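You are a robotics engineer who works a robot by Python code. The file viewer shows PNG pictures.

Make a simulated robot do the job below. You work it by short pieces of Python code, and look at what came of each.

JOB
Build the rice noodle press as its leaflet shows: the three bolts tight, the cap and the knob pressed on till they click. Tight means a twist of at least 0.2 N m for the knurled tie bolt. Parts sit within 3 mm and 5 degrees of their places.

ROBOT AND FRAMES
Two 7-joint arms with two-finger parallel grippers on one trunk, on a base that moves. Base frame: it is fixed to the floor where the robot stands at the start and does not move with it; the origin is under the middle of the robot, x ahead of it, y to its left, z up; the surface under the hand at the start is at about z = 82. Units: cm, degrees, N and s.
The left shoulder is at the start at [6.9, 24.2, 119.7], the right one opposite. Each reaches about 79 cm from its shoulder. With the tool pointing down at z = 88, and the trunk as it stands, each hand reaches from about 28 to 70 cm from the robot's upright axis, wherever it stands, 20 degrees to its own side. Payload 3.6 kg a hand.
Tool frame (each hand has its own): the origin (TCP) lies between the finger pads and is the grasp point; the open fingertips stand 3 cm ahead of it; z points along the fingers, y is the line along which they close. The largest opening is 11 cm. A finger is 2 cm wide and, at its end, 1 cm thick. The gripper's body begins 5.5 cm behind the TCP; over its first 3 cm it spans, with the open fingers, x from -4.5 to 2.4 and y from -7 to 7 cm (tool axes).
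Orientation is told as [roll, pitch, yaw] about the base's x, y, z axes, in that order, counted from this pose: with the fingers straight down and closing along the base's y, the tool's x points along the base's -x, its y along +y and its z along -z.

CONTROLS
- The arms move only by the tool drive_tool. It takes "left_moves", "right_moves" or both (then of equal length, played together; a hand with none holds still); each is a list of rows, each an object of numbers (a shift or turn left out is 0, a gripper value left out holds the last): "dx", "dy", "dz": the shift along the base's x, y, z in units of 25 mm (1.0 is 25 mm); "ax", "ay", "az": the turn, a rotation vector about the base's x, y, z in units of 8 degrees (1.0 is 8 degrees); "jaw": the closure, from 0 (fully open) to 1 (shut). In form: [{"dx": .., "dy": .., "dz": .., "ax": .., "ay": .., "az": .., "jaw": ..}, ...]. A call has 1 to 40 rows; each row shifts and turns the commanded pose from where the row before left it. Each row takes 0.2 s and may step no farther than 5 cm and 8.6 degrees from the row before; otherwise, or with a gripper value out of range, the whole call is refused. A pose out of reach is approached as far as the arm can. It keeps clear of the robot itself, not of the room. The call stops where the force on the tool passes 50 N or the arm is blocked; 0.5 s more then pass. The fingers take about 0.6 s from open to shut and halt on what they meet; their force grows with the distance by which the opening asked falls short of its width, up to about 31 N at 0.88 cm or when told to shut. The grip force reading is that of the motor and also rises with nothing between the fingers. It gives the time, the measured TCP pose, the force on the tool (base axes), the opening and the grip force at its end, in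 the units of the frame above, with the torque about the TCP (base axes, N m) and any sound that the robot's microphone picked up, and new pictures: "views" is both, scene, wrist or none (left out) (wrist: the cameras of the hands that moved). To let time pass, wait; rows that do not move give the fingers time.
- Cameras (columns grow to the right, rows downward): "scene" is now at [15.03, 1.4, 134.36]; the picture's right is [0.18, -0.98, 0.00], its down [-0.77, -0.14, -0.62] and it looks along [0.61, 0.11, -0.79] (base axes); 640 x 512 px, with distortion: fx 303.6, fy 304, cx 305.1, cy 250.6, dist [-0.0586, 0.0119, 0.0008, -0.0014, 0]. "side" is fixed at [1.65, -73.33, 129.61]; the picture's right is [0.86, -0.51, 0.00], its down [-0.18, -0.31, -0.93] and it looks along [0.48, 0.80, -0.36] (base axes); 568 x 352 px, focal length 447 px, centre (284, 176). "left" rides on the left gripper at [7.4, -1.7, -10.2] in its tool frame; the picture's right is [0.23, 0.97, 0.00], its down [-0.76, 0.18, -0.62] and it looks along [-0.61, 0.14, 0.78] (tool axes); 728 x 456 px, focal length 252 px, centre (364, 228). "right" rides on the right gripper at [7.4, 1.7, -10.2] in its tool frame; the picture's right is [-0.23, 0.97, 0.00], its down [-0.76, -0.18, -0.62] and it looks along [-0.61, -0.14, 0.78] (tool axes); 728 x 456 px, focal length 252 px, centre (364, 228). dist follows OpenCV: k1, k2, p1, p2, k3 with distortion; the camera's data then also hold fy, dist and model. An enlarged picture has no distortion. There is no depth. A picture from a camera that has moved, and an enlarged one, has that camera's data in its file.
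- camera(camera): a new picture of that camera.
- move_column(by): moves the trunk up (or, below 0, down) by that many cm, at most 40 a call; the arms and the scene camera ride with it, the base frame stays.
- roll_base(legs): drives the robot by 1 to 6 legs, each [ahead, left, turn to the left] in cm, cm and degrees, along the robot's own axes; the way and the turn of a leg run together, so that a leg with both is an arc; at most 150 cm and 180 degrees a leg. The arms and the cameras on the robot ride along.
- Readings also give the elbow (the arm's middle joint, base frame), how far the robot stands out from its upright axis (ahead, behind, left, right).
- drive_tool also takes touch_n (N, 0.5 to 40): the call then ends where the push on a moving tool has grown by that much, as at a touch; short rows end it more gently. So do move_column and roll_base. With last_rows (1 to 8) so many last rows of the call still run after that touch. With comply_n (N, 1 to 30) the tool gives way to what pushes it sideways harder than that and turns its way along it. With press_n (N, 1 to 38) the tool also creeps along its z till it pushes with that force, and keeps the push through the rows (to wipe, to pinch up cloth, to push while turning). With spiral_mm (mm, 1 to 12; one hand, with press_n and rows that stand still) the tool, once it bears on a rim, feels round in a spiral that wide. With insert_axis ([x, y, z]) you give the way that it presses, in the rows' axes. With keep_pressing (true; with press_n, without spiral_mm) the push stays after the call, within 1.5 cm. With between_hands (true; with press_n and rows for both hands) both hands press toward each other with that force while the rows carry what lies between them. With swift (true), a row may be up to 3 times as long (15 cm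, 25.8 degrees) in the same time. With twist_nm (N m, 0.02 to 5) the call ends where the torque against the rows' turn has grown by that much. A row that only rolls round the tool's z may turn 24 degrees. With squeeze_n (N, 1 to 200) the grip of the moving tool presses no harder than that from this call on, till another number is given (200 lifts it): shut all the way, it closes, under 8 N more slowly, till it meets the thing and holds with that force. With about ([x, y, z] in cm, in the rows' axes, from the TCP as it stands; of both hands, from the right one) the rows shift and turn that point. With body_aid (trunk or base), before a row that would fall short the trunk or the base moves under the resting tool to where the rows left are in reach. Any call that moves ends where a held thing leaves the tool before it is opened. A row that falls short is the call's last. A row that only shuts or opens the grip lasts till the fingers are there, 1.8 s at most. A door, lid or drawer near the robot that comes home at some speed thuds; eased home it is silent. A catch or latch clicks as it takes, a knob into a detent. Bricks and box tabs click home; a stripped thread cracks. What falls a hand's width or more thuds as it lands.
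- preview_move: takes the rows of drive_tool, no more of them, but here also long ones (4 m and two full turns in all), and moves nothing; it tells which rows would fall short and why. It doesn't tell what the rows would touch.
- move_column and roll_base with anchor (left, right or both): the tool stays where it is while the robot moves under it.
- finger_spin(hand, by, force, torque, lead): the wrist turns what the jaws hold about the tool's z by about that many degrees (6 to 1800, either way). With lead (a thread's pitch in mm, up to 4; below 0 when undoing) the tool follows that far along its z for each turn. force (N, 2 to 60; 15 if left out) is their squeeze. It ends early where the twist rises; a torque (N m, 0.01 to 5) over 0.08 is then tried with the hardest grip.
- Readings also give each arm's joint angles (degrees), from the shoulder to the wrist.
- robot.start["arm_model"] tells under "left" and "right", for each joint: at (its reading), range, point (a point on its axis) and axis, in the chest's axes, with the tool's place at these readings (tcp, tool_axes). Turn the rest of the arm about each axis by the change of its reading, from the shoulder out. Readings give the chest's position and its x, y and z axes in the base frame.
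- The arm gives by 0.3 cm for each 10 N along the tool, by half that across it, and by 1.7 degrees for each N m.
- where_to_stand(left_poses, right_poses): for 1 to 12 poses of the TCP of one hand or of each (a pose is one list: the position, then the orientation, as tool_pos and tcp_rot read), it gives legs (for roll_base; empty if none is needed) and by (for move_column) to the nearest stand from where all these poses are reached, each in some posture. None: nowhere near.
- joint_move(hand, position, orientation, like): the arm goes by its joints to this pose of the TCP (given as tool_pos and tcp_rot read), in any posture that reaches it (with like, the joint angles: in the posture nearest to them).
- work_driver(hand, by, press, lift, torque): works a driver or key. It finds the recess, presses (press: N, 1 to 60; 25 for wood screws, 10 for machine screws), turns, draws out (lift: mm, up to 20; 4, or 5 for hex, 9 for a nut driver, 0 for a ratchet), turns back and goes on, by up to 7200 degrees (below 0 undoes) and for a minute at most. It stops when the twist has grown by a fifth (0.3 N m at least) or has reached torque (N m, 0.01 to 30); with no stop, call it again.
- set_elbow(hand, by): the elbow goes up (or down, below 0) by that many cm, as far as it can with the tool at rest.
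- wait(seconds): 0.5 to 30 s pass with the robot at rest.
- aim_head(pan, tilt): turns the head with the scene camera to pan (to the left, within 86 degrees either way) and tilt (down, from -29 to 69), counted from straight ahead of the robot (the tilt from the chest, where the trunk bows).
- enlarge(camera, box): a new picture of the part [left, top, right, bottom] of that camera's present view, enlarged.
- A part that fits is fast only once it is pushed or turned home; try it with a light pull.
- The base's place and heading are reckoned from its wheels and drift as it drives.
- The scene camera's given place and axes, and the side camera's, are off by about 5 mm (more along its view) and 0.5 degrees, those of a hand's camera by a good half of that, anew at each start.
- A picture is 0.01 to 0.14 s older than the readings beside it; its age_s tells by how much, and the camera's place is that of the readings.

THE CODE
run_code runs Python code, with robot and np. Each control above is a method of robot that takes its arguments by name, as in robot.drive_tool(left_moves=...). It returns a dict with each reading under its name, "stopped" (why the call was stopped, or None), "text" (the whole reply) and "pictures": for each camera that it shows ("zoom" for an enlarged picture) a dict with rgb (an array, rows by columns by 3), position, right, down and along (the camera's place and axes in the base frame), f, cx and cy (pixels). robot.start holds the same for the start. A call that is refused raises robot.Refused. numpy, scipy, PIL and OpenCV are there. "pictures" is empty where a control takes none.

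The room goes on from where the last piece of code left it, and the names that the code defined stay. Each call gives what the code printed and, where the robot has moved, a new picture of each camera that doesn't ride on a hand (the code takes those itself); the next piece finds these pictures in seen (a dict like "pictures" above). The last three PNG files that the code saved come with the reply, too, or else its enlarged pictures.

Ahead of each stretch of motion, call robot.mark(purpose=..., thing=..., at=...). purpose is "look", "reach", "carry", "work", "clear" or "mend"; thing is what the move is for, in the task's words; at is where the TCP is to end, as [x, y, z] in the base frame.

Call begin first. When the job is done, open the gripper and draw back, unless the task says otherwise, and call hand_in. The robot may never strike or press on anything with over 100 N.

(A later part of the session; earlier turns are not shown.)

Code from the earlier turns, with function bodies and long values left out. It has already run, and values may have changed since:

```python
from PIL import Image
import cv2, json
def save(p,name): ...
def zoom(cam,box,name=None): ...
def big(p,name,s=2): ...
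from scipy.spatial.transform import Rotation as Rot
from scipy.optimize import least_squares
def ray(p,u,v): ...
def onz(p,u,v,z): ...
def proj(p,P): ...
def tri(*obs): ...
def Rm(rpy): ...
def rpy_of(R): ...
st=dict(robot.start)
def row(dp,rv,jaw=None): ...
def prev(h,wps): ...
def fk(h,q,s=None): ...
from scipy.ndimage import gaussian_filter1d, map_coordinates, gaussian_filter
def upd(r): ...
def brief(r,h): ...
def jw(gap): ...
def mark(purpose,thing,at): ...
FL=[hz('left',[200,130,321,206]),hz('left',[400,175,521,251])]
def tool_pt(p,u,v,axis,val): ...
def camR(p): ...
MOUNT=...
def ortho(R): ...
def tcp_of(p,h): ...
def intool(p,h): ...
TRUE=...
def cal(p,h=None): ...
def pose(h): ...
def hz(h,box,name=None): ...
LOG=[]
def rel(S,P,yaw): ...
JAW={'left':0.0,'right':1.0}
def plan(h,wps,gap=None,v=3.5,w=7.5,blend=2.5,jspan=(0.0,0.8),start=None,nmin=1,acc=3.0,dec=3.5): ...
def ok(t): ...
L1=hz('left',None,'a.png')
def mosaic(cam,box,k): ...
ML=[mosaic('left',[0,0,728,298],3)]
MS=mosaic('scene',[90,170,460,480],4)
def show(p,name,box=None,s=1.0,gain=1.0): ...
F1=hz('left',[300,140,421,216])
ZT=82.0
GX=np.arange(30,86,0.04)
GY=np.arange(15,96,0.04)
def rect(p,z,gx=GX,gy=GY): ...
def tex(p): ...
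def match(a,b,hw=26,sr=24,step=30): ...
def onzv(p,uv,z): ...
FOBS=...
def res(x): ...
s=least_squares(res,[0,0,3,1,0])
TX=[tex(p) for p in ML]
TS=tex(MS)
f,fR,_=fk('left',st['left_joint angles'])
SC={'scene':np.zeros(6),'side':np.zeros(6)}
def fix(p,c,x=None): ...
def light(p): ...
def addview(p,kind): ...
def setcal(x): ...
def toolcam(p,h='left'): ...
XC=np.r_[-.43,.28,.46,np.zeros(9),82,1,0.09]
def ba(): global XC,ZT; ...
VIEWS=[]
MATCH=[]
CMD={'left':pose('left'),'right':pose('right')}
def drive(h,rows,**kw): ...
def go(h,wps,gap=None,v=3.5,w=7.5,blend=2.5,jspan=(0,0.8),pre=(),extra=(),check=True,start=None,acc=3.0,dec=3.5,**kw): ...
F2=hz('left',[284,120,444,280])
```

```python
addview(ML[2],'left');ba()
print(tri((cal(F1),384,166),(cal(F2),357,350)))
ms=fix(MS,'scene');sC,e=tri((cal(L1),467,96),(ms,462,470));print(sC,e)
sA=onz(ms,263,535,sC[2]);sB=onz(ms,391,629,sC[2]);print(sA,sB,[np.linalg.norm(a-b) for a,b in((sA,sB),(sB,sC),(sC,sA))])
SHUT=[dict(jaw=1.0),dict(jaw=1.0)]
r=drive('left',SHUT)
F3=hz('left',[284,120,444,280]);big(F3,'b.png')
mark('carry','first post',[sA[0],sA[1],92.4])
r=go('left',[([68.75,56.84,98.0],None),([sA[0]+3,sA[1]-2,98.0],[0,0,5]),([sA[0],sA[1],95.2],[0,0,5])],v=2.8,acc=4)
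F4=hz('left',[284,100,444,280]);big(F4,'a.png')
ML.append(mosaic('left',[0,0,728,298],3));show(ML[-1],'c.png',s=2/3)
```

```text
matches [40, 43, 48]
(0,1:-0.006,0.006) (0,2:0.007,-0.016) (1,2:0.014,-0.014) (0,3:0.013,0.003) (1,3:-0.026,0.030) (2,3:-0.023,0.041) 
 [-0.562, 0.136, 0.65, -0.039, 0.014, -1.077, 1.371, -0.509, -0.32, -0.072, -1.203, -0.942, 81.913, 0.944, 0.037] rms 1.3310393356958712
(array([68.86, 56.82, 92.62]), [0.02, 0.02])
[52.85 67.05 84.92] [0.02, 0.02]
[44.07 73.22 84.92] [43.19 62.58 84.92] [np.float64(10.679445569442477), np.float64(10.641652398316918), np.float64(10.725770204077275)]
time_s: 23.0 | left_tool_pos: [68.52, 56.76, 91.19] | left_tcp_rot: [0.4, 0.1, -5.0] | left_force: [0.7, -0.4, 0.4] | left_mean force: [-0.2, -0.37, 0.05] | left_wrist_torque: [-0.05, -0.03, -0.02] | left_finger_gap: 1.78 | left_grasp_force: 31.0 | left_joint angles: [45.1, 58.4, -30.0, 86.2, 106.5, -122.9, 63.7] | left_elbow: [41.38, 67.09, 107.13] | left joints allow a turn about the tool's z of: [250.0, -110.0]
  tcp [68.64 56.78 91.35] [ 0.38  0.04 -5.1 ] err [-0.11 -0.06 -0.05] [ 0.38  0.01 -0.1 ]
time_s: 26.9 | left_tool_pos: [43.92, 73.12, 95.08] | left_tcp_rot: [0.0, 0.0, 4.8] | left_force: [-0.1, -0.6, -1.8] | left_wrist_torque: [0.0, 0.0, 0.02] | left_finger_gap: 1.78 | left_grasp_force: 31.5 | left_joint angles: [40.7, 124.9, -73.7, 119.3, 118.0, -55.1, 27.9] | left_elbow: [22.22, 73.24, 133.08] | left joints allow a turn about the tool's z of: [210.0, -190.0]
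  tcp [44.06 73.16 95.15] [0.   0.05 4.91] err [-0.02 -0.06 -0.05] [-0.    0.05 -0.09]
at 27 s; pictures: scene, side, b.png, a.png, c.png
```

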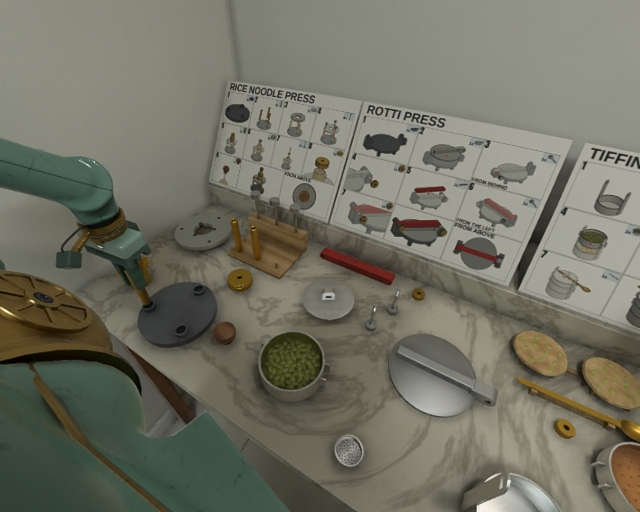

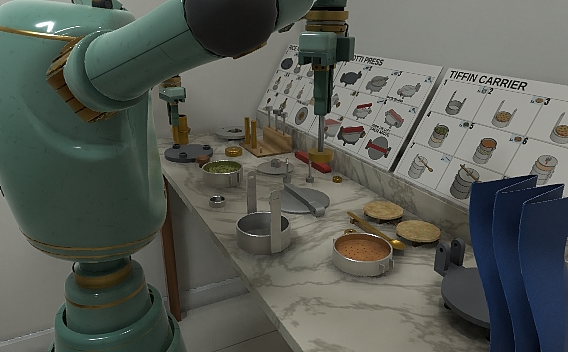

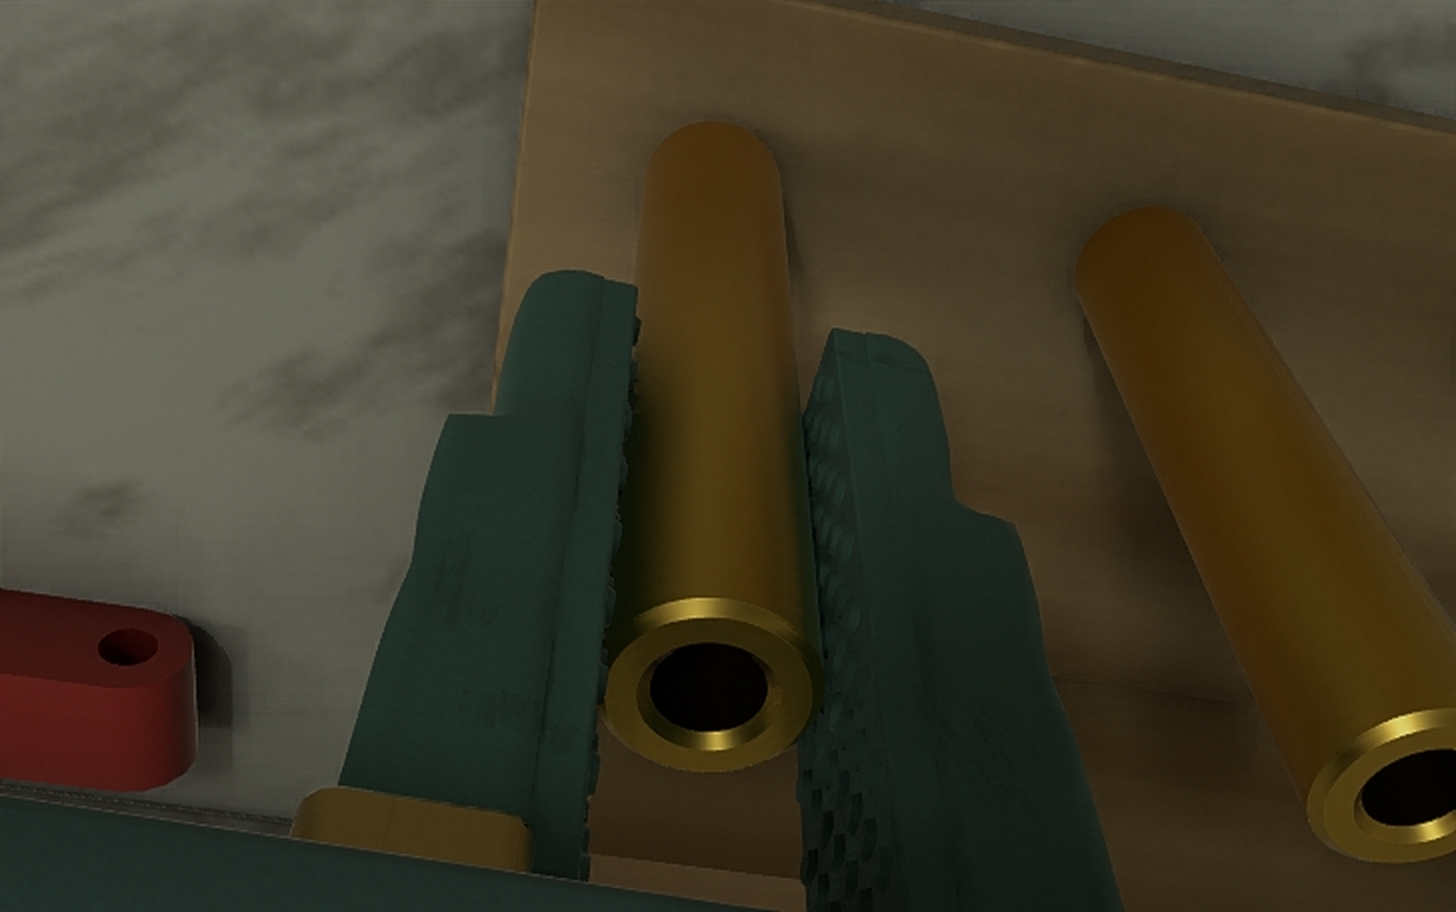

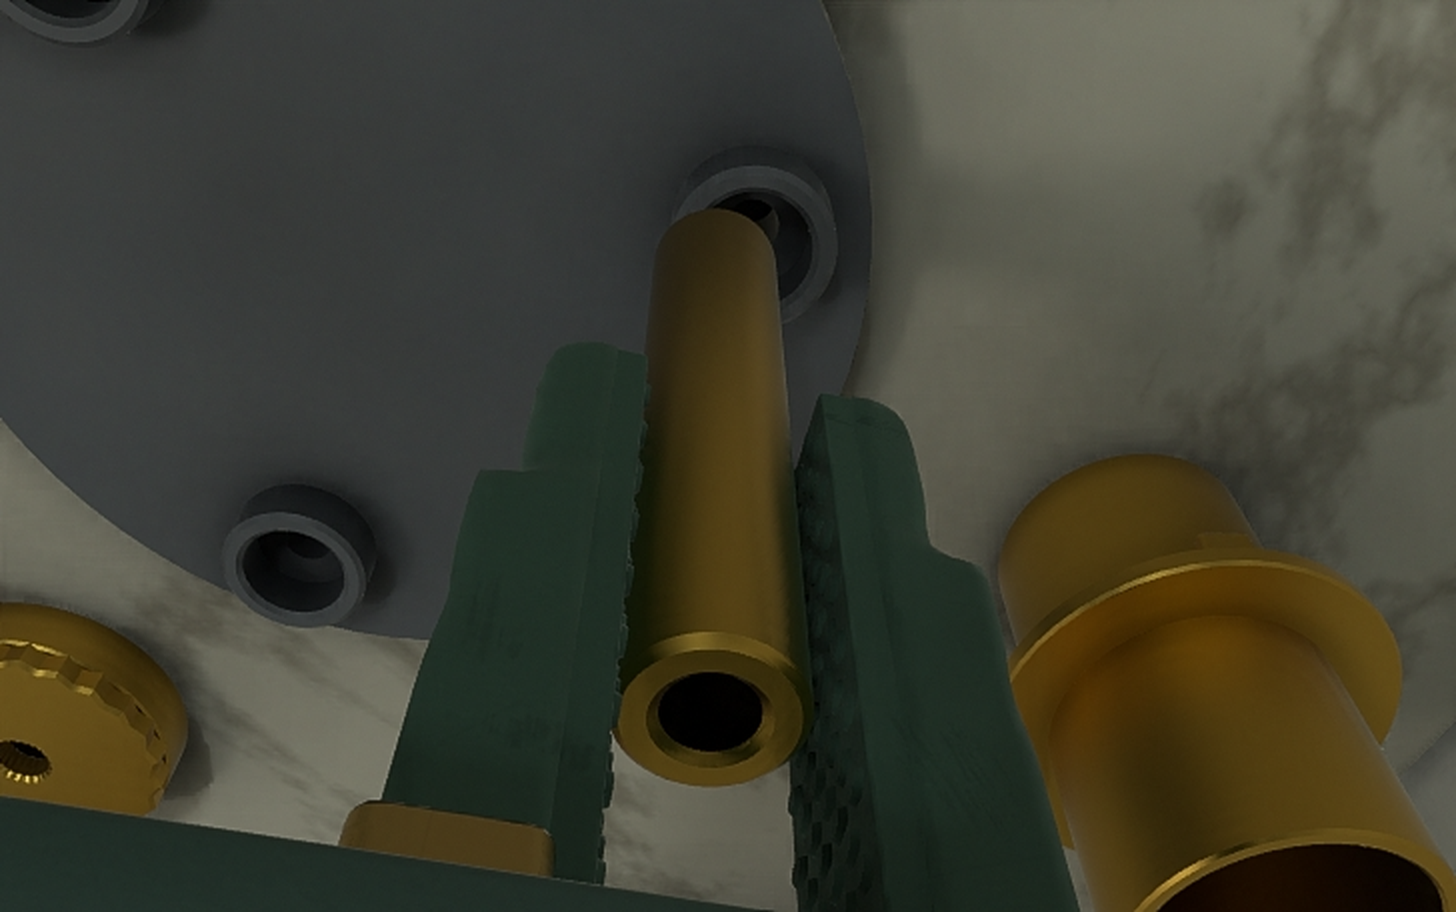

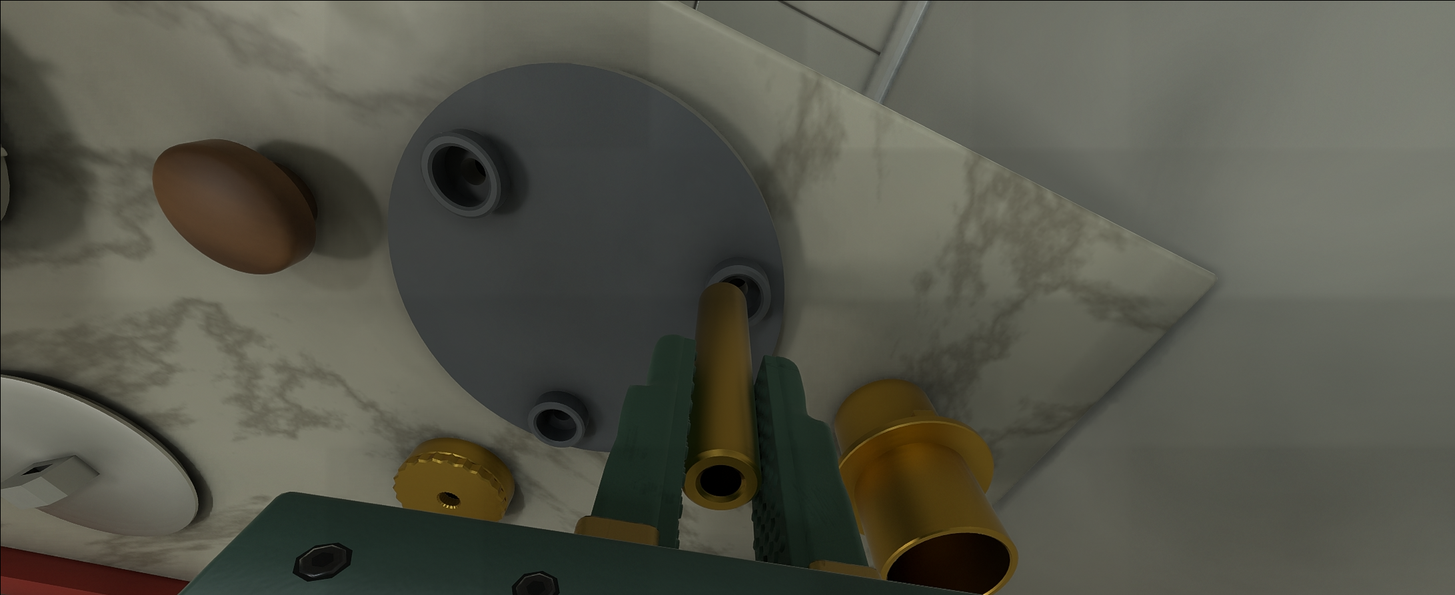

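```python
addview(ML[3],'left');ba()
# free bundle: every view has its own pose error
def ba_free(sig_p=0.15,sig_r=0.25):
    n=len(VIEWS)
    def cams(x):
        setcal(x[:15]);C=[]
        for i,(k,p,_) in enumerate(VIEWS):
            q=cal(p,'left') if k=='left' else fix(p,k)
            if k=='left':
                e=x[15+6*i:21+6*i];R=Rot.from_rotvec(e[3:],degrees=True).as_matrix();q['position']=q['tp']+e[:3]+R@(q['position']-q['tp']);q['right'],q['down'],q['along']=(R@camR(q)).T
            C.append(q)
        return C
    def res(x):
        C=cams(x);out=[(onzv(C[i],m[:,:2],x[12])-onzv(C[j],m[:,2:],x[12]))[:,:2].ravel()/0.02 for i,j,m in MATCH]
        out+= [(proj(toolcam(p),[sx*x[13],sy*(g/2+x[14]),3])[0]-[u,v])/1.5 for p,g,sx,sy,u,v in FOBS]
        out+=[x[:3]/.3,x[3:6]/.3,x[6:12]/.6,(x[15:].reshape(-1,6)/([sig_p]*3+[sig_r]*3)).ravel()];return np.concatenate(out)
    s=least_squares(res,np.r_[XC,np.zeros(6*n)],loss='soft_l1');print(s.x[:15].round(3).tolist(),'rms',np.sqrt(np.mean(s.fun**2)));print(s.x[15:].reshape(-1,6));C=cams(s.x);setcal(XC);return s.x,C
xf,CF=ba_free()
f,fR,_=fk('left',st['left_joint angles']);print(f,rpy_of(fR),st['chest position'],seen['scene']['position'],st['robot x, y, heading'])
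SZ=zoom('scene',[110,250,216,335]);big(SZ,'a.png')
DZ=zoom('side',[140,100,235,159]);big(DZ,'b.png')
```

```text
matches [118, 78, 2, 2]
(0,1:-0.003,-0.001) (0,2:0.015,-0.037) (1,2:0.019,-0.023) (0,3:0.025,0.011) (1,3:-0.018,0.047) (2,3:-0.020,0.061) (0,4:-0.009,0.004) (1,4:0.001,-0.007) 
 [0.476, 0.228, -1.139, -0.015, 0.083, -0.454, 0.201, -1.064, -2.013, 0.046, -0.749, -0.548, 83.769, 1.078, 0.571] rms 1.8490833473216033
[-0.399, 0.241, 0.459, -0.181, -0.081, -0.003, 0.362, -0.275, -0.126, 0.125, -0.535, -0.17, 82.292, 0.97, 0.097] rms 0.9157678138276941
[[ 0.    0.    0.   -0.    0.    0.  ]
 [-0.02  0.2  -0.13  0.07  0.04  0.01]
 [-0.04 -0.06 -0.05  0.07 -0.01 -0.07]
 [-0.06  0.01  0.07  0.04 -0.05  0.06]
 [ 0.16 -0.06  0.07  0.06  0.01  0.01]]
[43.85 73.04 95.09] [ 0.02 -0.01  5.  ] [15.0, 22.14, 119.89] [ 25.07  25.65 135.78] [10.09, 23.46, -14.6]
at 27 s; pictures: a.png, b.png
```

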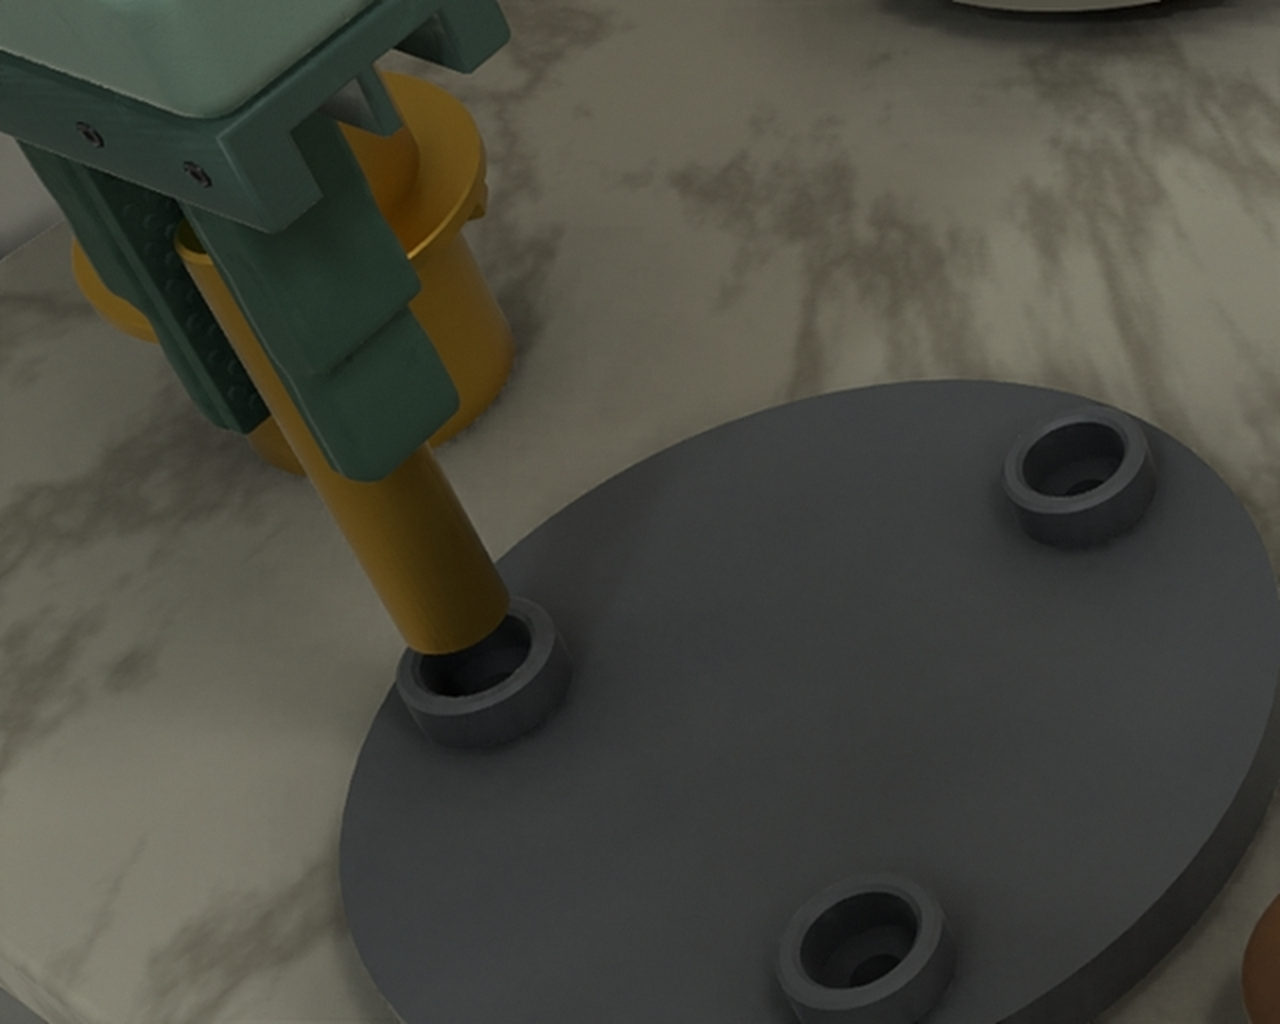

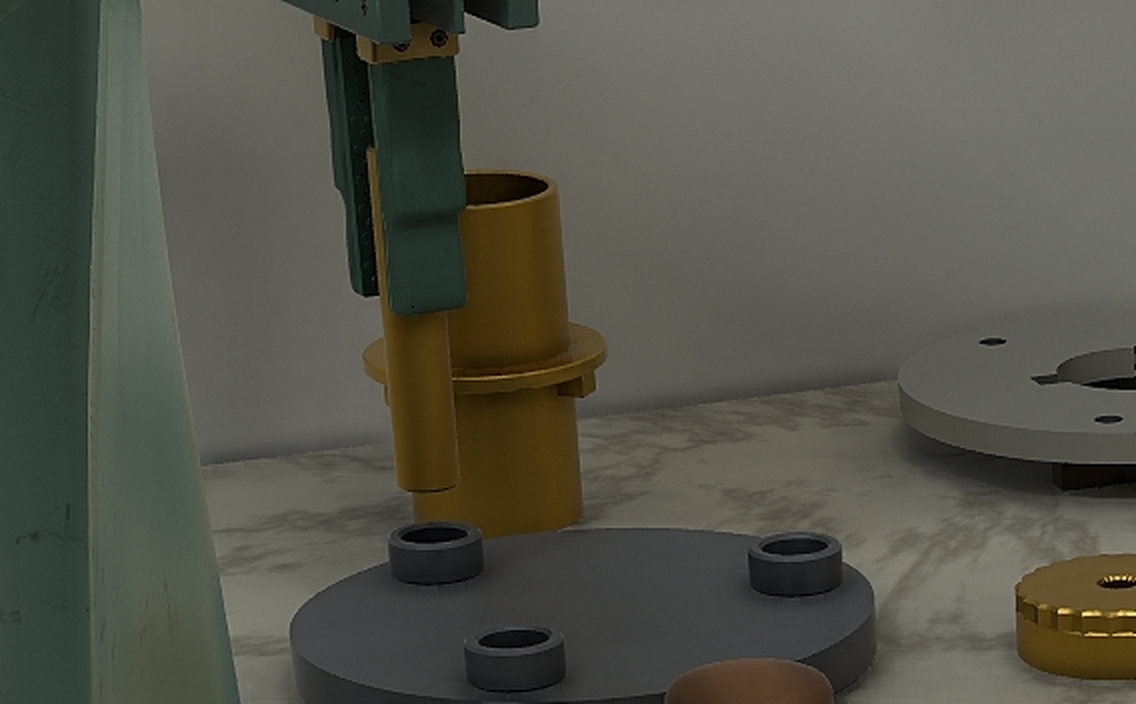

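```python
from scipy.optimize import minimize
def shifted(q,e):
    q=dict(q);R=Rot.from_rotvec(e[3:],degrees=True).as_matrix();c=q.get('tp',q['position'])
    q['position']=c+e[:3]+R@(q['position']-c);q['right'],q['down'],q['along']=(R@camR(q)).T
    if 'tp' in q: q['tp']=c+e[:3];q['tR']=R@q['tR']
    return q
def same(p,ref):
    q=dict(p)
    for k in('position','right','down','along','tp','tR'):
        if k in ref: q[k]=ref[k]
    return q
def ba():
    global XC,ZT,CF
    x,CF=ba_free(0.11,0.08);XC=x[:15];ZT=XC[12];setcal(XC)
XC=xf[:15];ba()
def grad(p):
    if '_g' not in p:
        im=cv2.GaussianBlur(np.sqrt(p['rgb'].astype(np.float32)+4),(0,0),1.0)
        p['_g']=(cv2.Sobel(im,cv2.CV_32F,1,0),cv2.Sobel(im,cv2.CV_32F,0,1))
    return p['_g']
def circ(C,r,a0=0,a1=360,n=120,R=None):
    a=np.radians(np.linspace(a0,a1,n));d=np.stack([np.cos(a),np.sin(a),0*a],1)*r
    return np.array(C)+(d if R is None else d@R.T)
def escore(p,P):
    uv=proj(p,P);t=np.gradient(uv,axis=0);t/=np.linalg.norm(t,axis=1)[:,None];gx,gy=grad(p);s=0
    for c in range(3):
        s=s+(map_coordinates(gx[...,c],[uv[:,1],uv[:,0]],order=1)*t[:,1]-map_coordinates(gy[...,c],[uv[:,1],uv[:,0]],order=1)*t[:,0])**2
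    return np.mean(s**0.25)
def facing(p,C): d=p['position']-C;return np.degrees(np.arctan2(d[1],d[0]))
def fitc(p,C,r,arc=None,free_r=False,span=0.12,R=None):
    C=np.array(C,float);a=(0,357) if arc is None else (facing(p,C)+arc[0],facing(p,C)+arc[1])
    f=lambda x:-escore(p,circ(C+[x[0],x[1],0],r+(x[2] if free_r else 0),*a,R=R))
    g=np.linspace(-span,span,13);x0=min(([i,j,k] for i in g for j in g for k in (np.linspace(-.06,.06,5) if free_r else [0])),key=f)
    x0=np.array(x0,float);s=minimize(f,x0,method='Nelder-Mead',options=dict(initial_simplex=[x0]+list(x0+0.015*np.eye(3)),xatol=1e-3,fatol=1e-4))
    return C+[s.x[0],s.x[1],0],r+(s.x[2] if free_r else 0)
def overlay(p,curves,name=None,pad=40,size=700,gain=1.4):
    uv=[proj(p,c) for c in curves];a=np.vstack(uv);lo=a.min(0)-pad;hi=a.max(0)+pad;s=size/max(hi-lo)
    im=cv2.warpAffine(np.clip(p['rgb']*float(gain),0,255).astype('uint8'),np.array([[s,0,-s*lo[0]],[0,s,-s*lo[1]]]),(size,size),flags=cv2.INTER_CUBIC)
    for k,c in enumerate(uv):
        for q in (c[::2] if len(c)>20 else c): cv2.circle(im,tuple(int(round(x*16)) for x in (q-lo)*s),16,[(255,40,40),(40,255,40),(80,160,255),(255,0,255)][k%4],-1,cv2.LINE_AA,4)
    if name: Image.fromarray(im).save(name)
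    return im
def strip(ims,name): Image.fromarray(np.hstack(ims)).save(name)
ms=same(MS,CF[0]);m3=same(ML[3],CF[4]);f4=same(F4,CF[4]);sz=same(SZ,CF[0])
SOCK={}
for n,a,b in (('A',(739,296),(263,535)),('B',(461,175),(391,629)),('C',(556,424),(462,470))):
    C,e=tri((m3,a[0]*1.5,a[1]*1.5),(ms,*b))
    c1,r1=fitc(m3,C,0.95,free_r=n!='A',arc=(-120,30) if n=='A' else None);c2,r2=fitc(ms,C,0.95,free_r=True)
    C,e=tri((m3,*proj(m3,c1)[0]),(ms,*proj(ms,c2)[0]));SOCK[n]=C;print(n,C,e,r1,r2)
print([np.linalg.norm(SOCK[a]-SOCK[b]) for a,b in('AB','BC','CA')])
print('scene now vs before',fitc(sz,SOCK['C'],0.95,free_r=True),fitc(sz,SOCK['B'],0.95,free_r=True))
tp,tR=f4['tp'],f4['tR'];print('tcp',tp,rpy_of(tR))
B0=tp+tR@[0,0,8.5]
c1,_=fitc(f4,B0,0.9,arc=(-70,70),span=.3);c2,_=fitc(sz,B0,0.9,arc=(-70,70),span=.4)
B,e=tri((f4,*proj(f4,c1)[0]),(sz,*proj(sz,c2)[0]));print('foot',B,e,tR.T@(B-tp))
cv=[circ(SOCK['A'],0.95),circ(B,0.9)]
strip([overlay(f4,cv),overlay(sz,cv)],'a.png')
```

```text
[-0.402, 0.225, 0.459, -0.232, -0.074, -0.033, 0.446, -0.261, -0.286, 0.124, -0.556, -0.19, 82.206, 0.969, 0.097] rms 0.921559707503839
[[ 0.   -0.   -0.    0.   -0.    0.  ]
 [-0.04  0.18 -0.09  0.02  0.04  0.01]
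 [-0.01 -0.07 -0.04  0.02 -0.01 -0.07]
 [-0.03  0.    0.05 -0.02 -0.04  0.06]
 [ 0.1  -0.02  0.06  0.01  0.    0.01]]
A [44.45 73.82 85.  ] [0.01, 0.01] 0.95 0.944019151520766
B [43.33 63.18 85.  ] [0.0, 0.0] 0.9479629731707219 0.9461344831485017
C [53.11 67.52 84.99] [0.0, 0.0] 0.9488872444476096 0.9505126325191293
[np.float64(10.697066780759952), np.float64(10.698770117907687), np.float64(10.70551145867009)]
scene now vs before (array([53.12, 67.48, 84.99]), np.float64(0.9424654385288065)) (array([43.33, 63.15, 85.  ]), np.float64(0.9468523836805325))
tcp [44.06 73.16 95.15] [0.   0.05 4.91]
foot [44.23 73.12 86.81] [0.01, 0.01] [-0.17 -0.06  8.34]
at 27 s; pictures: a.png
```

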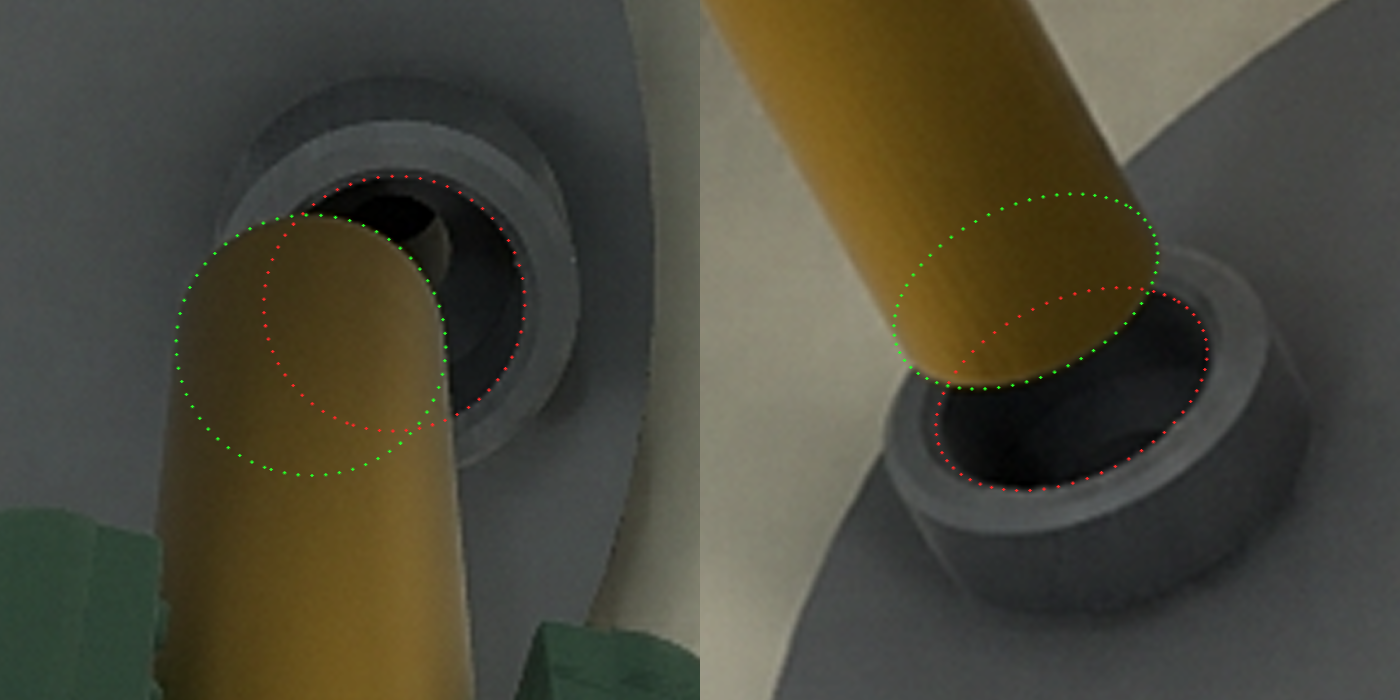

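```python
def rel_go(h,d,**kw): return go(h,[(CMD[h][0]+np.array(d,float),None)],**kw)
def ba():
    global XC,ZT,CF
    x,_=ba_free(0.11,0.08);XC=x[:15];ZT=XC[12];setcal(XC)
    CF=[shifted(cal(p,'left'),x[15+6*i:21+6*i]) if k=='left' else fix(p,k) for i,(k,p,_) in enumerate(VIEWS)]
def szoom(P,w=106):
    u,v=proj(seen['scene'],P)[0];h=w*0.8;l=min(max(u-w/2,0),640-w);t=min(max(v-h/2,0),512-h)
    return same(zoom('scene',[l,t,l+w,t+h]),CF[0])
def post_offset(n,L=8.4,name='a.png'):
    f=hz('left',[304,100,425,176]);s=szoom(SOCK[n]);B0=f['tp']+f['tR']@[0,0,L]
    c1,_=fitc(f,B0,0.9,arc=(-70,70),span=.2);c2,_=fitc(s,B0,0.9,arc=(-70,70),span=.2)
    s1,_=fitc(f,SOCK[n],1.3,arc=(-110,110),span=.2);s2,_=fitc(s,SOCK[n],1.3,arc=(-110,110),span=.1)
    strip([overlay(f,[circ(s1,1.3),circ(c1,.9),circ(s1,.95)]),overlay(s,[circ(s2,1.3),circ(c2,.9),circ(s2,.95)])],name)
    print(c1,s1,c2,s2);return f,s
for r0 in (1.2,1.3): print(fitc(m3,SOCK['C'],r0,free_r=True,span=.02))
r=rel_go('left',[0.22,0.70,-1.0],v=1.0,acc=1,dec=2)
f,s=post_offset('A')
```

```text
(array([53.1 , 67.52, 84.99]), np.float64(1.3412104850827835))
(array([53.1 , 67.52, 84.99]), np.float64(1.3410264335867408))
time_s: 27.9 | left_tool_pos: [44.01, 73.8, 93.99] | left_tcp_rot: [0.1, 0.1, 4.8] | left_force: [1.0, -0.1, -2.6] | left_wrist_torque: [0.0, 0.02, 0.0] | left_finger_gap: 1.78 | left_grasp_force: 31.2 | left_joint angles: [40.7, 123.4, -75.0, 117.4, 117.3, -54.2, 26.7] | left_elbow: [22.44, 73.73, 132.43] | left joints allow a turn about the tool's z of: [210.0, -190.0]
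  tcp [44.21 73.81 94.17] [0.05 0.09 4.92] err [-0.08 -0.12 -0.03] [ 0.04  0.1  -0.08]
[44.28 73.8  85.77] [44.33 73.85 85.  ] [44.36 73.85 85.77] [44.41 73.75 85.  ]
at 28 s; pictures: scene, side, a.png
```

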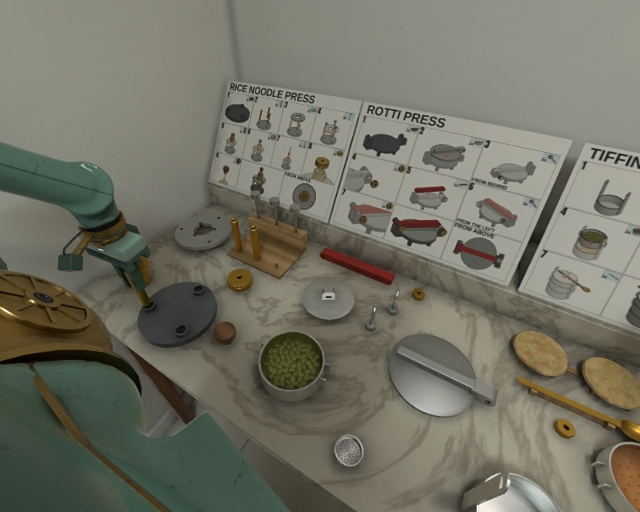

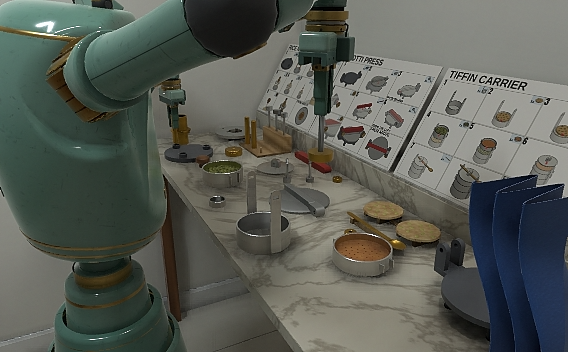

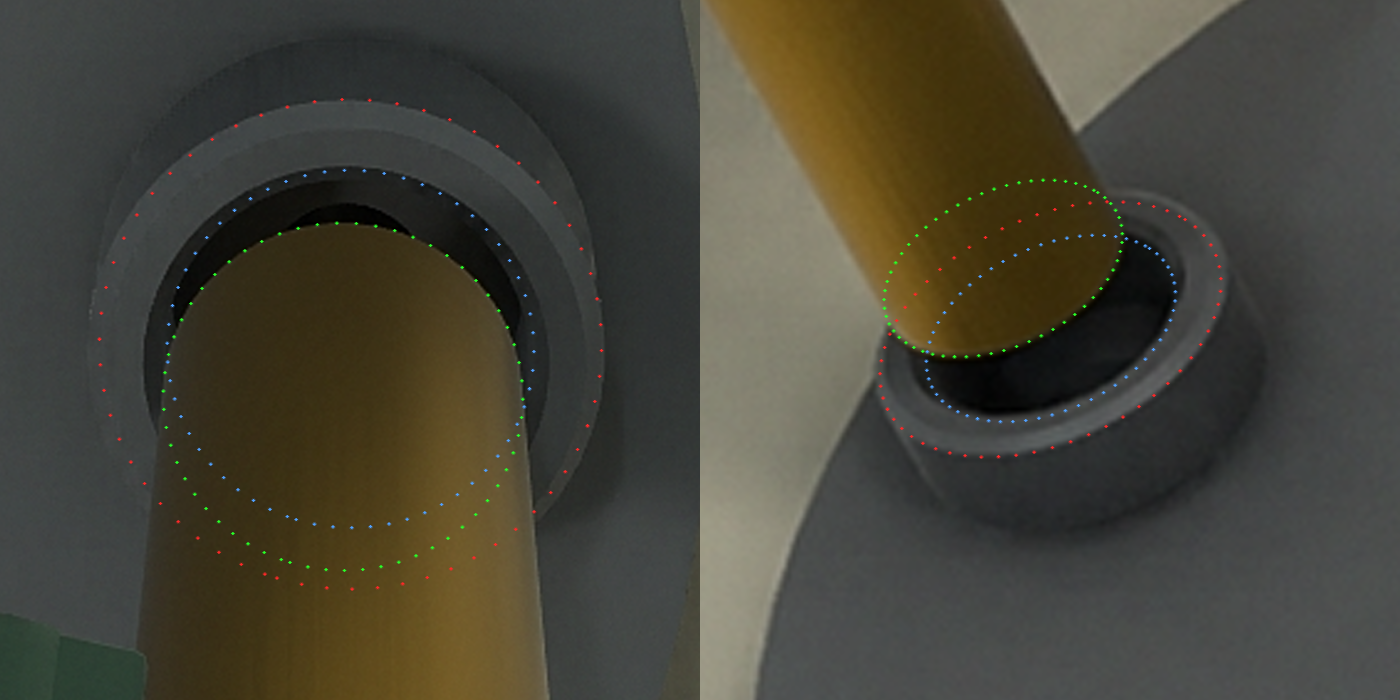

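```python
def lower(h,dxy,dz,step=0.35,touch=5,first=0.4,**kw):
    n=int(np.ceil((dz-first)/step));rows=[row([dxy[0],dxy[1],-first],[0,0,0])]+[row([0,0,-(dz-first)/n],[0,0,0])]*n
    return drive(h,rows,touch_n=touch,**kw)
r=lower('left',[0.08,0.02],2.5)
f=hz('left',[304,100,425,176]);s=szoom(SOCK['A']);big(f,'a.png',1);big(s,'b.png',1);zoom('side',[140,100,235,159],'c.png');
```

```text
time_s: 30.0 | left_tool_pos: [44.16, 73.86, 92.27] | left_tcp_rot: [0.3, 0.0, 5.0] | left_force: [0.1, 0.2, -1.7] | left_wrist_torque: [0.0, -0.04, 0.03] | left_finger_gap: 1.78 | left_grasp_force: 31.5 | left_joint angles: [39.7, 120.9, -76.4, 116.6, 113.7, -51.4, 28.0] | left_elbow: [23.27, 73.98, 131.85] | left joints allow a turn about the tool's z of: [210.0, -190.0] | stopped in row 8 (left hand): the force on the tool changed by as much as was asked; the commanded pose now lies on the row's line, as far along as the tool got
  tcp [44.27 73.78 92.31] [0.29 0.11 4.81] err [-0.11 -0.17  0.61] [ 0.28  0.13 -0.19]
at 30 s; pictures: scene, side, a.png, b.png, c.png
```

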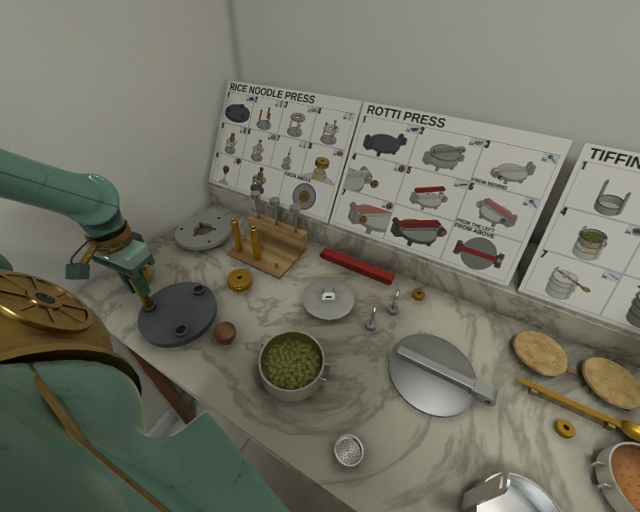

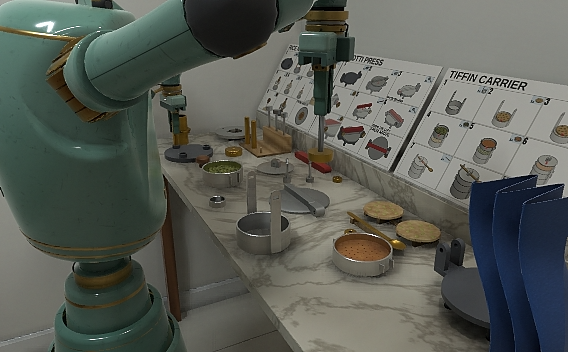

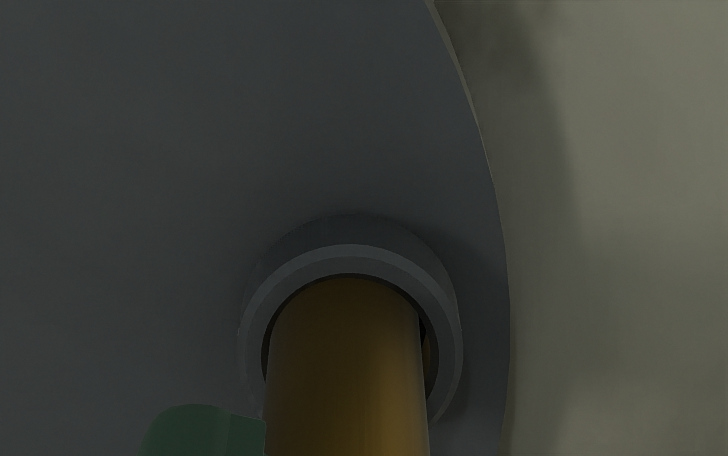

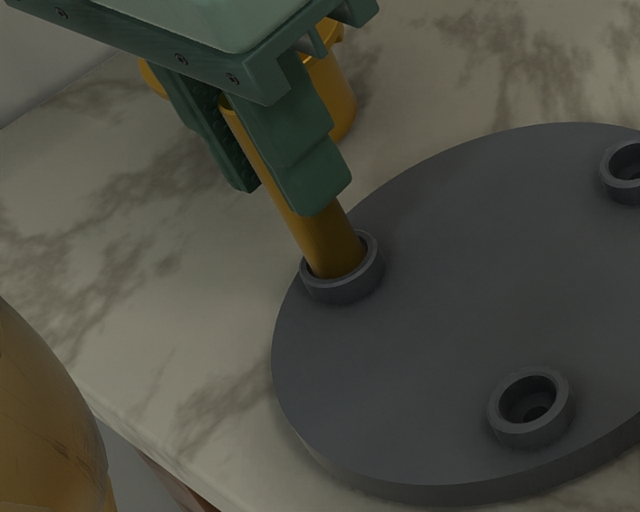

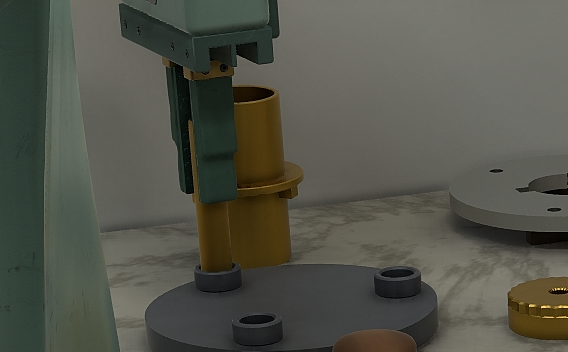

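```python
def drive(h,rows,**kw):
    rows=[dict(x) for x in rows];p,R=CMD[h];path=[(p,R)]
    for x in rows:
        if 'jaw' in x: JAW[h]=x['jaw']
        else: x['jaw']=JAW[h]
        p=p+2.5*np.array([x.get(k,0) for k in('dx','dy','dz')]);R=Rot.from_rotvec([8*x.get(k,0) for k in('ax','ay','az')],degrees=True).as_matrix()@R;path.append((p,R))
    r=upd(robot.drive_tool(**{h+'_moves':rows},**kw));brief(r,h)
    a,A=pose(h)
    if "row's line" in r['text']:
        import re;k=int(re.search(r'stopped in row (\d+)',r['text']).group(1));p0,p1=path[k-1][0],path[k][0];d=p1-p0
        p=p0+d*((a-p0)@d)/max(d@d,1e-9);R=path[k][1];CMD[h]=(p,R if d@d>1e-6 else A)
    else: CMD[h]=(a,A) if (r['stopped'] or 'press_n' in kw or 'comply_n' in kw or 'measured one' in r['text']) else (p,R)
    print('  tcp',a,rpy_of(A),'err',a-p,Rot.from_matrix(A@R.T).as_rotvec(degrees=True))
    LOG.append((h,rows,dict(st),a,A,p,R));return r
CMD['left']=(np.r_[LOG[-1][5][:2],92.31],LOG[-1][6])
ba()
m1=same(ML[1],CF[2]);m2=same(ML[2],CF[3]);m0=same(ML[0],CF[1])
SR=szoom([69,66,88]);save(SR,'b.png')
POST={}
for n,a in ((2,(898,366)),(1,(1058,394))):
    C=onz(m1,a[0]*1.5,a[1]*1.5,92.8);c1,_=fitc(m1,C,0.55);c2,_=fitc(SR,C,0.55);c3,_=fitc(m2,C,0.55)
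    POST[n],e=tri((m1,*proj(m1,c1)[0]),(SR,*proj(SR,c2)[0]),(m2,*proj(m2,c3)[0]));print(n,C,c1,c2,c3,POST[n],e)
def LETGO(g): return [dict(jaw=jw(g))]
P=POST[2];p0=CMD['left'][0]
mark('clear','first post',p0);drive('left',LETGO(3.8))
mark('reach','second post',[P[0],P[1],91.4])
r=go('left',[([p0[0],p0[1],101],None),([P[0],P[1],100],[0,0,-5]),([P[0],P[1],91.4],[0,0,-5])],blend=3.5)
F2=hz('left',[284,120,444,280]);big(F2,'a.png',1)
```

```text
[-0.402, 0.225, 0.459, -0.232, -0.074, -0.033, 0.446, -0.261, -0.286, 0.124, -0.556, -0.19, 82.206, 0.969, 0.097] rms 0.9215597819113643
[[-0.   -0.    0.   -0.    0.   -0.  ]
 [-0.04  0.18 -0.09  0.02  0.04  0.01]
 [-0.01 -0.07 -0.04  0.02 -0.01 -0.07]
 [-0.03  0.    0.05 -0.02 -0.04  0.06]
 [ 0.1  -0.02  0.06  0.01  0.    0.01]]
2 [69.03 62.74 92.8 ] [69.06 62.82 92.8 ] [68.99 62.65 92.8 ] [68.96 62.71 92.8 ] [69.2  62.91 92.55] [0.04, 0.05, 0.02]
1 [69.3  68.79 92.8 ] [69.39 68.86 92.8 ] [69.33 68.62 92.8 ] [69.26 68.78 92.8 ] [69.32 68.74 92.82] [0.09, 0.11, 0.08]
time_s: 30.6 | left_tool_pos: [44.11, 73.88, 92.29] | left_tcp_rot: [0.3, 0.0, 5.0] | left_force: [-0.2, 0.1, -0.3] | left_mean force: [-0.13, 0.27, -0.41] | left_wrist_torque: [0.03, -0.02, 0.0] | left_finger_gap: 3.74 | left_grasp_force: 0.0 | left_joint angles: [39.7, 120.9, -76.5, 116.7, 113.7, -51.4, 27.9] | left_elbow: [23.27, 73.98, 131.85] | left joints allow a turn about the tool's z of: [210.0, -190.0]
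  tcp [44.23 73.8  92.33] [0.29 0.13 4.81] err [-0.15 -0.15  0.02] [ 0.27  0.15 -0.19]
time_s: 34.5 | left_tool_pos: [69.11, 62.82, 91.19] | left_tcp_rot: [0.2, -0.1, -4.7] | left_force: [0.4, -0.7, -0.2] | left_wrist_torque: [-0.02, 0.02, 0.0] | left_finger_gap: 3.74 | left_grasp_force: 0.0 | left_joint angles: [-52.6, 119.5, 24.0, 78.6, 133.3, -65.6, 29.3] | left_elbow: [44.68, 66.96, 125.74] | left joints allow a turn about the tool's z of: [210.0, -160.0]
  tcp [69.21 62.95 91.35] [ 0.34  0.04 -4.88] err [ 0.01  0.05 -0.05] [0.34 0.01 0.12]
at 35 s; pictures: scene, side, b.png, a.png
```

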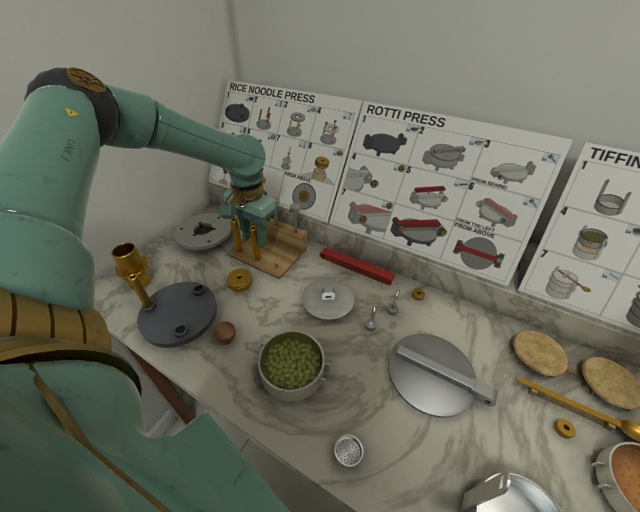

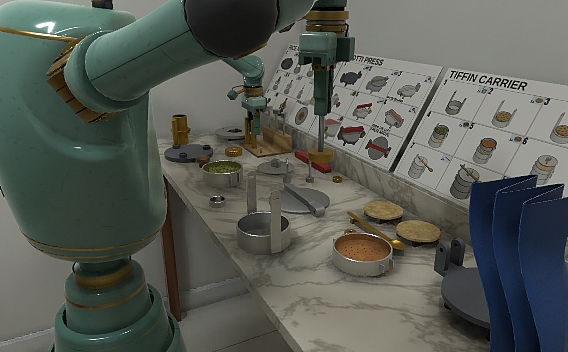

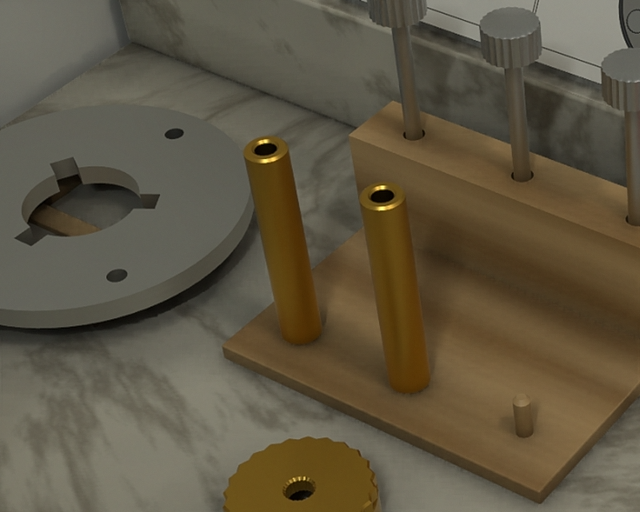

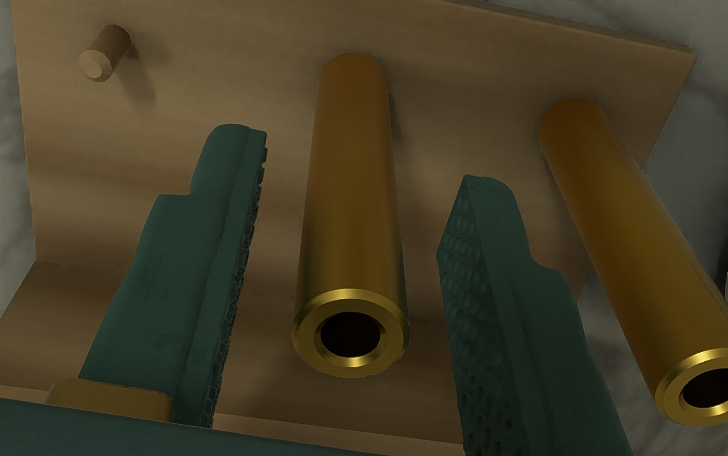

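```python
def held_post():
    f=hz('left',[284,120,444,280]);t=toolcam(f)
    c,_=fitc(t,[0,0,8.4],0.9,arc=(-70,70),span=.35);print('foot in tool',c);return c
def carry_post(n,thing,yaw=5):
    c=held_post();T=SOCK[n]+[0,0,0.85]-Rm([0,0,yaw])@c;p0=CMD['left'][0]
    mark('carry',thing,[T[0],T[1],92.3]);u=(p0-T)[:2];u/=np.linalg.norm(u)
    return go('left',[([p0[0],p0[1],97.8],None),([T[0]+1.5*u[0],T[1]+1.5*u[1],97.8],[0,0,yaw]),(T,[0,0,yaw])],v=2.8,acc=4,dec=4)
def post_offset(n,L=8.4,name='a.png'):
    f=hz('left',[304,100,425,176]);s=szoom(SOCK[n]);B0=f['tp']+f['tR']@[0,0,L]
    c1,_=fitc(f,B0,0.9,arc=(-70,70),span=.3);c2,_=fitc(s,c1,0.9,arc=(-70,70),span=.25)
    s1,_=fitc(f,SOCK[n]-[0,0,.1],1.35,arc=(-100,100),span=.2);s2,_=fitc(s,SOCK[n]-[0,0,.1],1.35,arc=(-110,110),span=.1)
    strip([overlay(f,[circ(s1,1.35),circ(c1,.9)]),overlay(s,[circ(s2,1.35),circ(c2,.9)])],name)
    f=shifted(f,np.r_[SOCK[n][:2]-s1[:2],0,0,0,0]);s=shifted(s,np.r_[SOCK[n][:2]-s2[:2],0,0,0,0])
    B,e=tri((f,*proj(f,c1+np.r_[SOCK[n][:2]-s1[:2],0])[0]),(s,*proj(s,c2+np.r_[SOCK[n][:2]-s2[:2],0])[0]))
    print('hand',s1-c1,'scene',s2-c2,'both',SOCK[n]-B,e);return SOCK[n]-B
print(prev('left',[([69.2,62.9,97.8],[0,0,-5]),([*SOCK['B'][:2],97.8],[0,0,5]),([*SOCK['B'][:2],92],[0,0,5]),([*SOCK['B'][:2],101],[0,0,5]),([69.3,68.8,100],[0,0,-5]),([69.3,68.8,91],[0,0,-5])]))
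drive('left',SHUT)
carry_post('B','second post')
d=post_offset('B')
```

```text
every row is in reach
time_s: 35.3 | left_tool_pos: [69.16, 62.77, 91.23] | left_tcp_rot: [0.1, -0.1, -4.7] | left_force: [0.6, 0.3, -0.2] | left_mean force: [-0.07, -0.71, 0.48] | left_wrist_torque: [-0.09, -0.03, 0.0] | left_finger_gap: 1.75 | left_grasp_force: 30.8 | left_joint angles: [-52.7, 119.5, 24.1, 78.5, 133.5, -65.7, 29.2] | left_elbow: [44.63, 66.95, 125.23] | left joints allow a turn about the tool's z of: [210.0, -160.0]
  tcp [69.18 62.75 91.38] [ 0.12 -0.07 -4.9 ] err [-0.03 -0.16 -0.02] [ 0.11 -0.08  0.1 ]
foot in tool [ 0.16 -0.01  8.4 ]
time_s: 39.2 | left_tool_pos: [43.32, 63.09, 94.18] | left_tcp_rot: [0.2, -0.3, 4.7] | left_force: [-0.5, -0.1, -1.1] | left_wrist_torque: [-0.02, -0.02, 0.04] | left_finger_gap: 1.75 | left_grasp_force: 30.7 | left_joint angles: [29.1, 123.2, -61.8, 136.5, 100.9, -50.6, 56.4] | left_elbow: [25.75, 72.57, 134.05] | left joints allow a turn about the tool's z of: [230.0, -180.0]
  tcp [43.41 63.02 94.33] [ 0.16 -0.22  4.76] err [-0.07 -0.18  0.08] [ 0.18 -0.2  -0.24]
hand [ 0.11  0.13 -1.03] scene [ 0.11  0.14 -1.03] both [ 0.1   0.12 -0.91] [0.0, 0.0]
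at 39 s; pictures: scene, side, a.png
```

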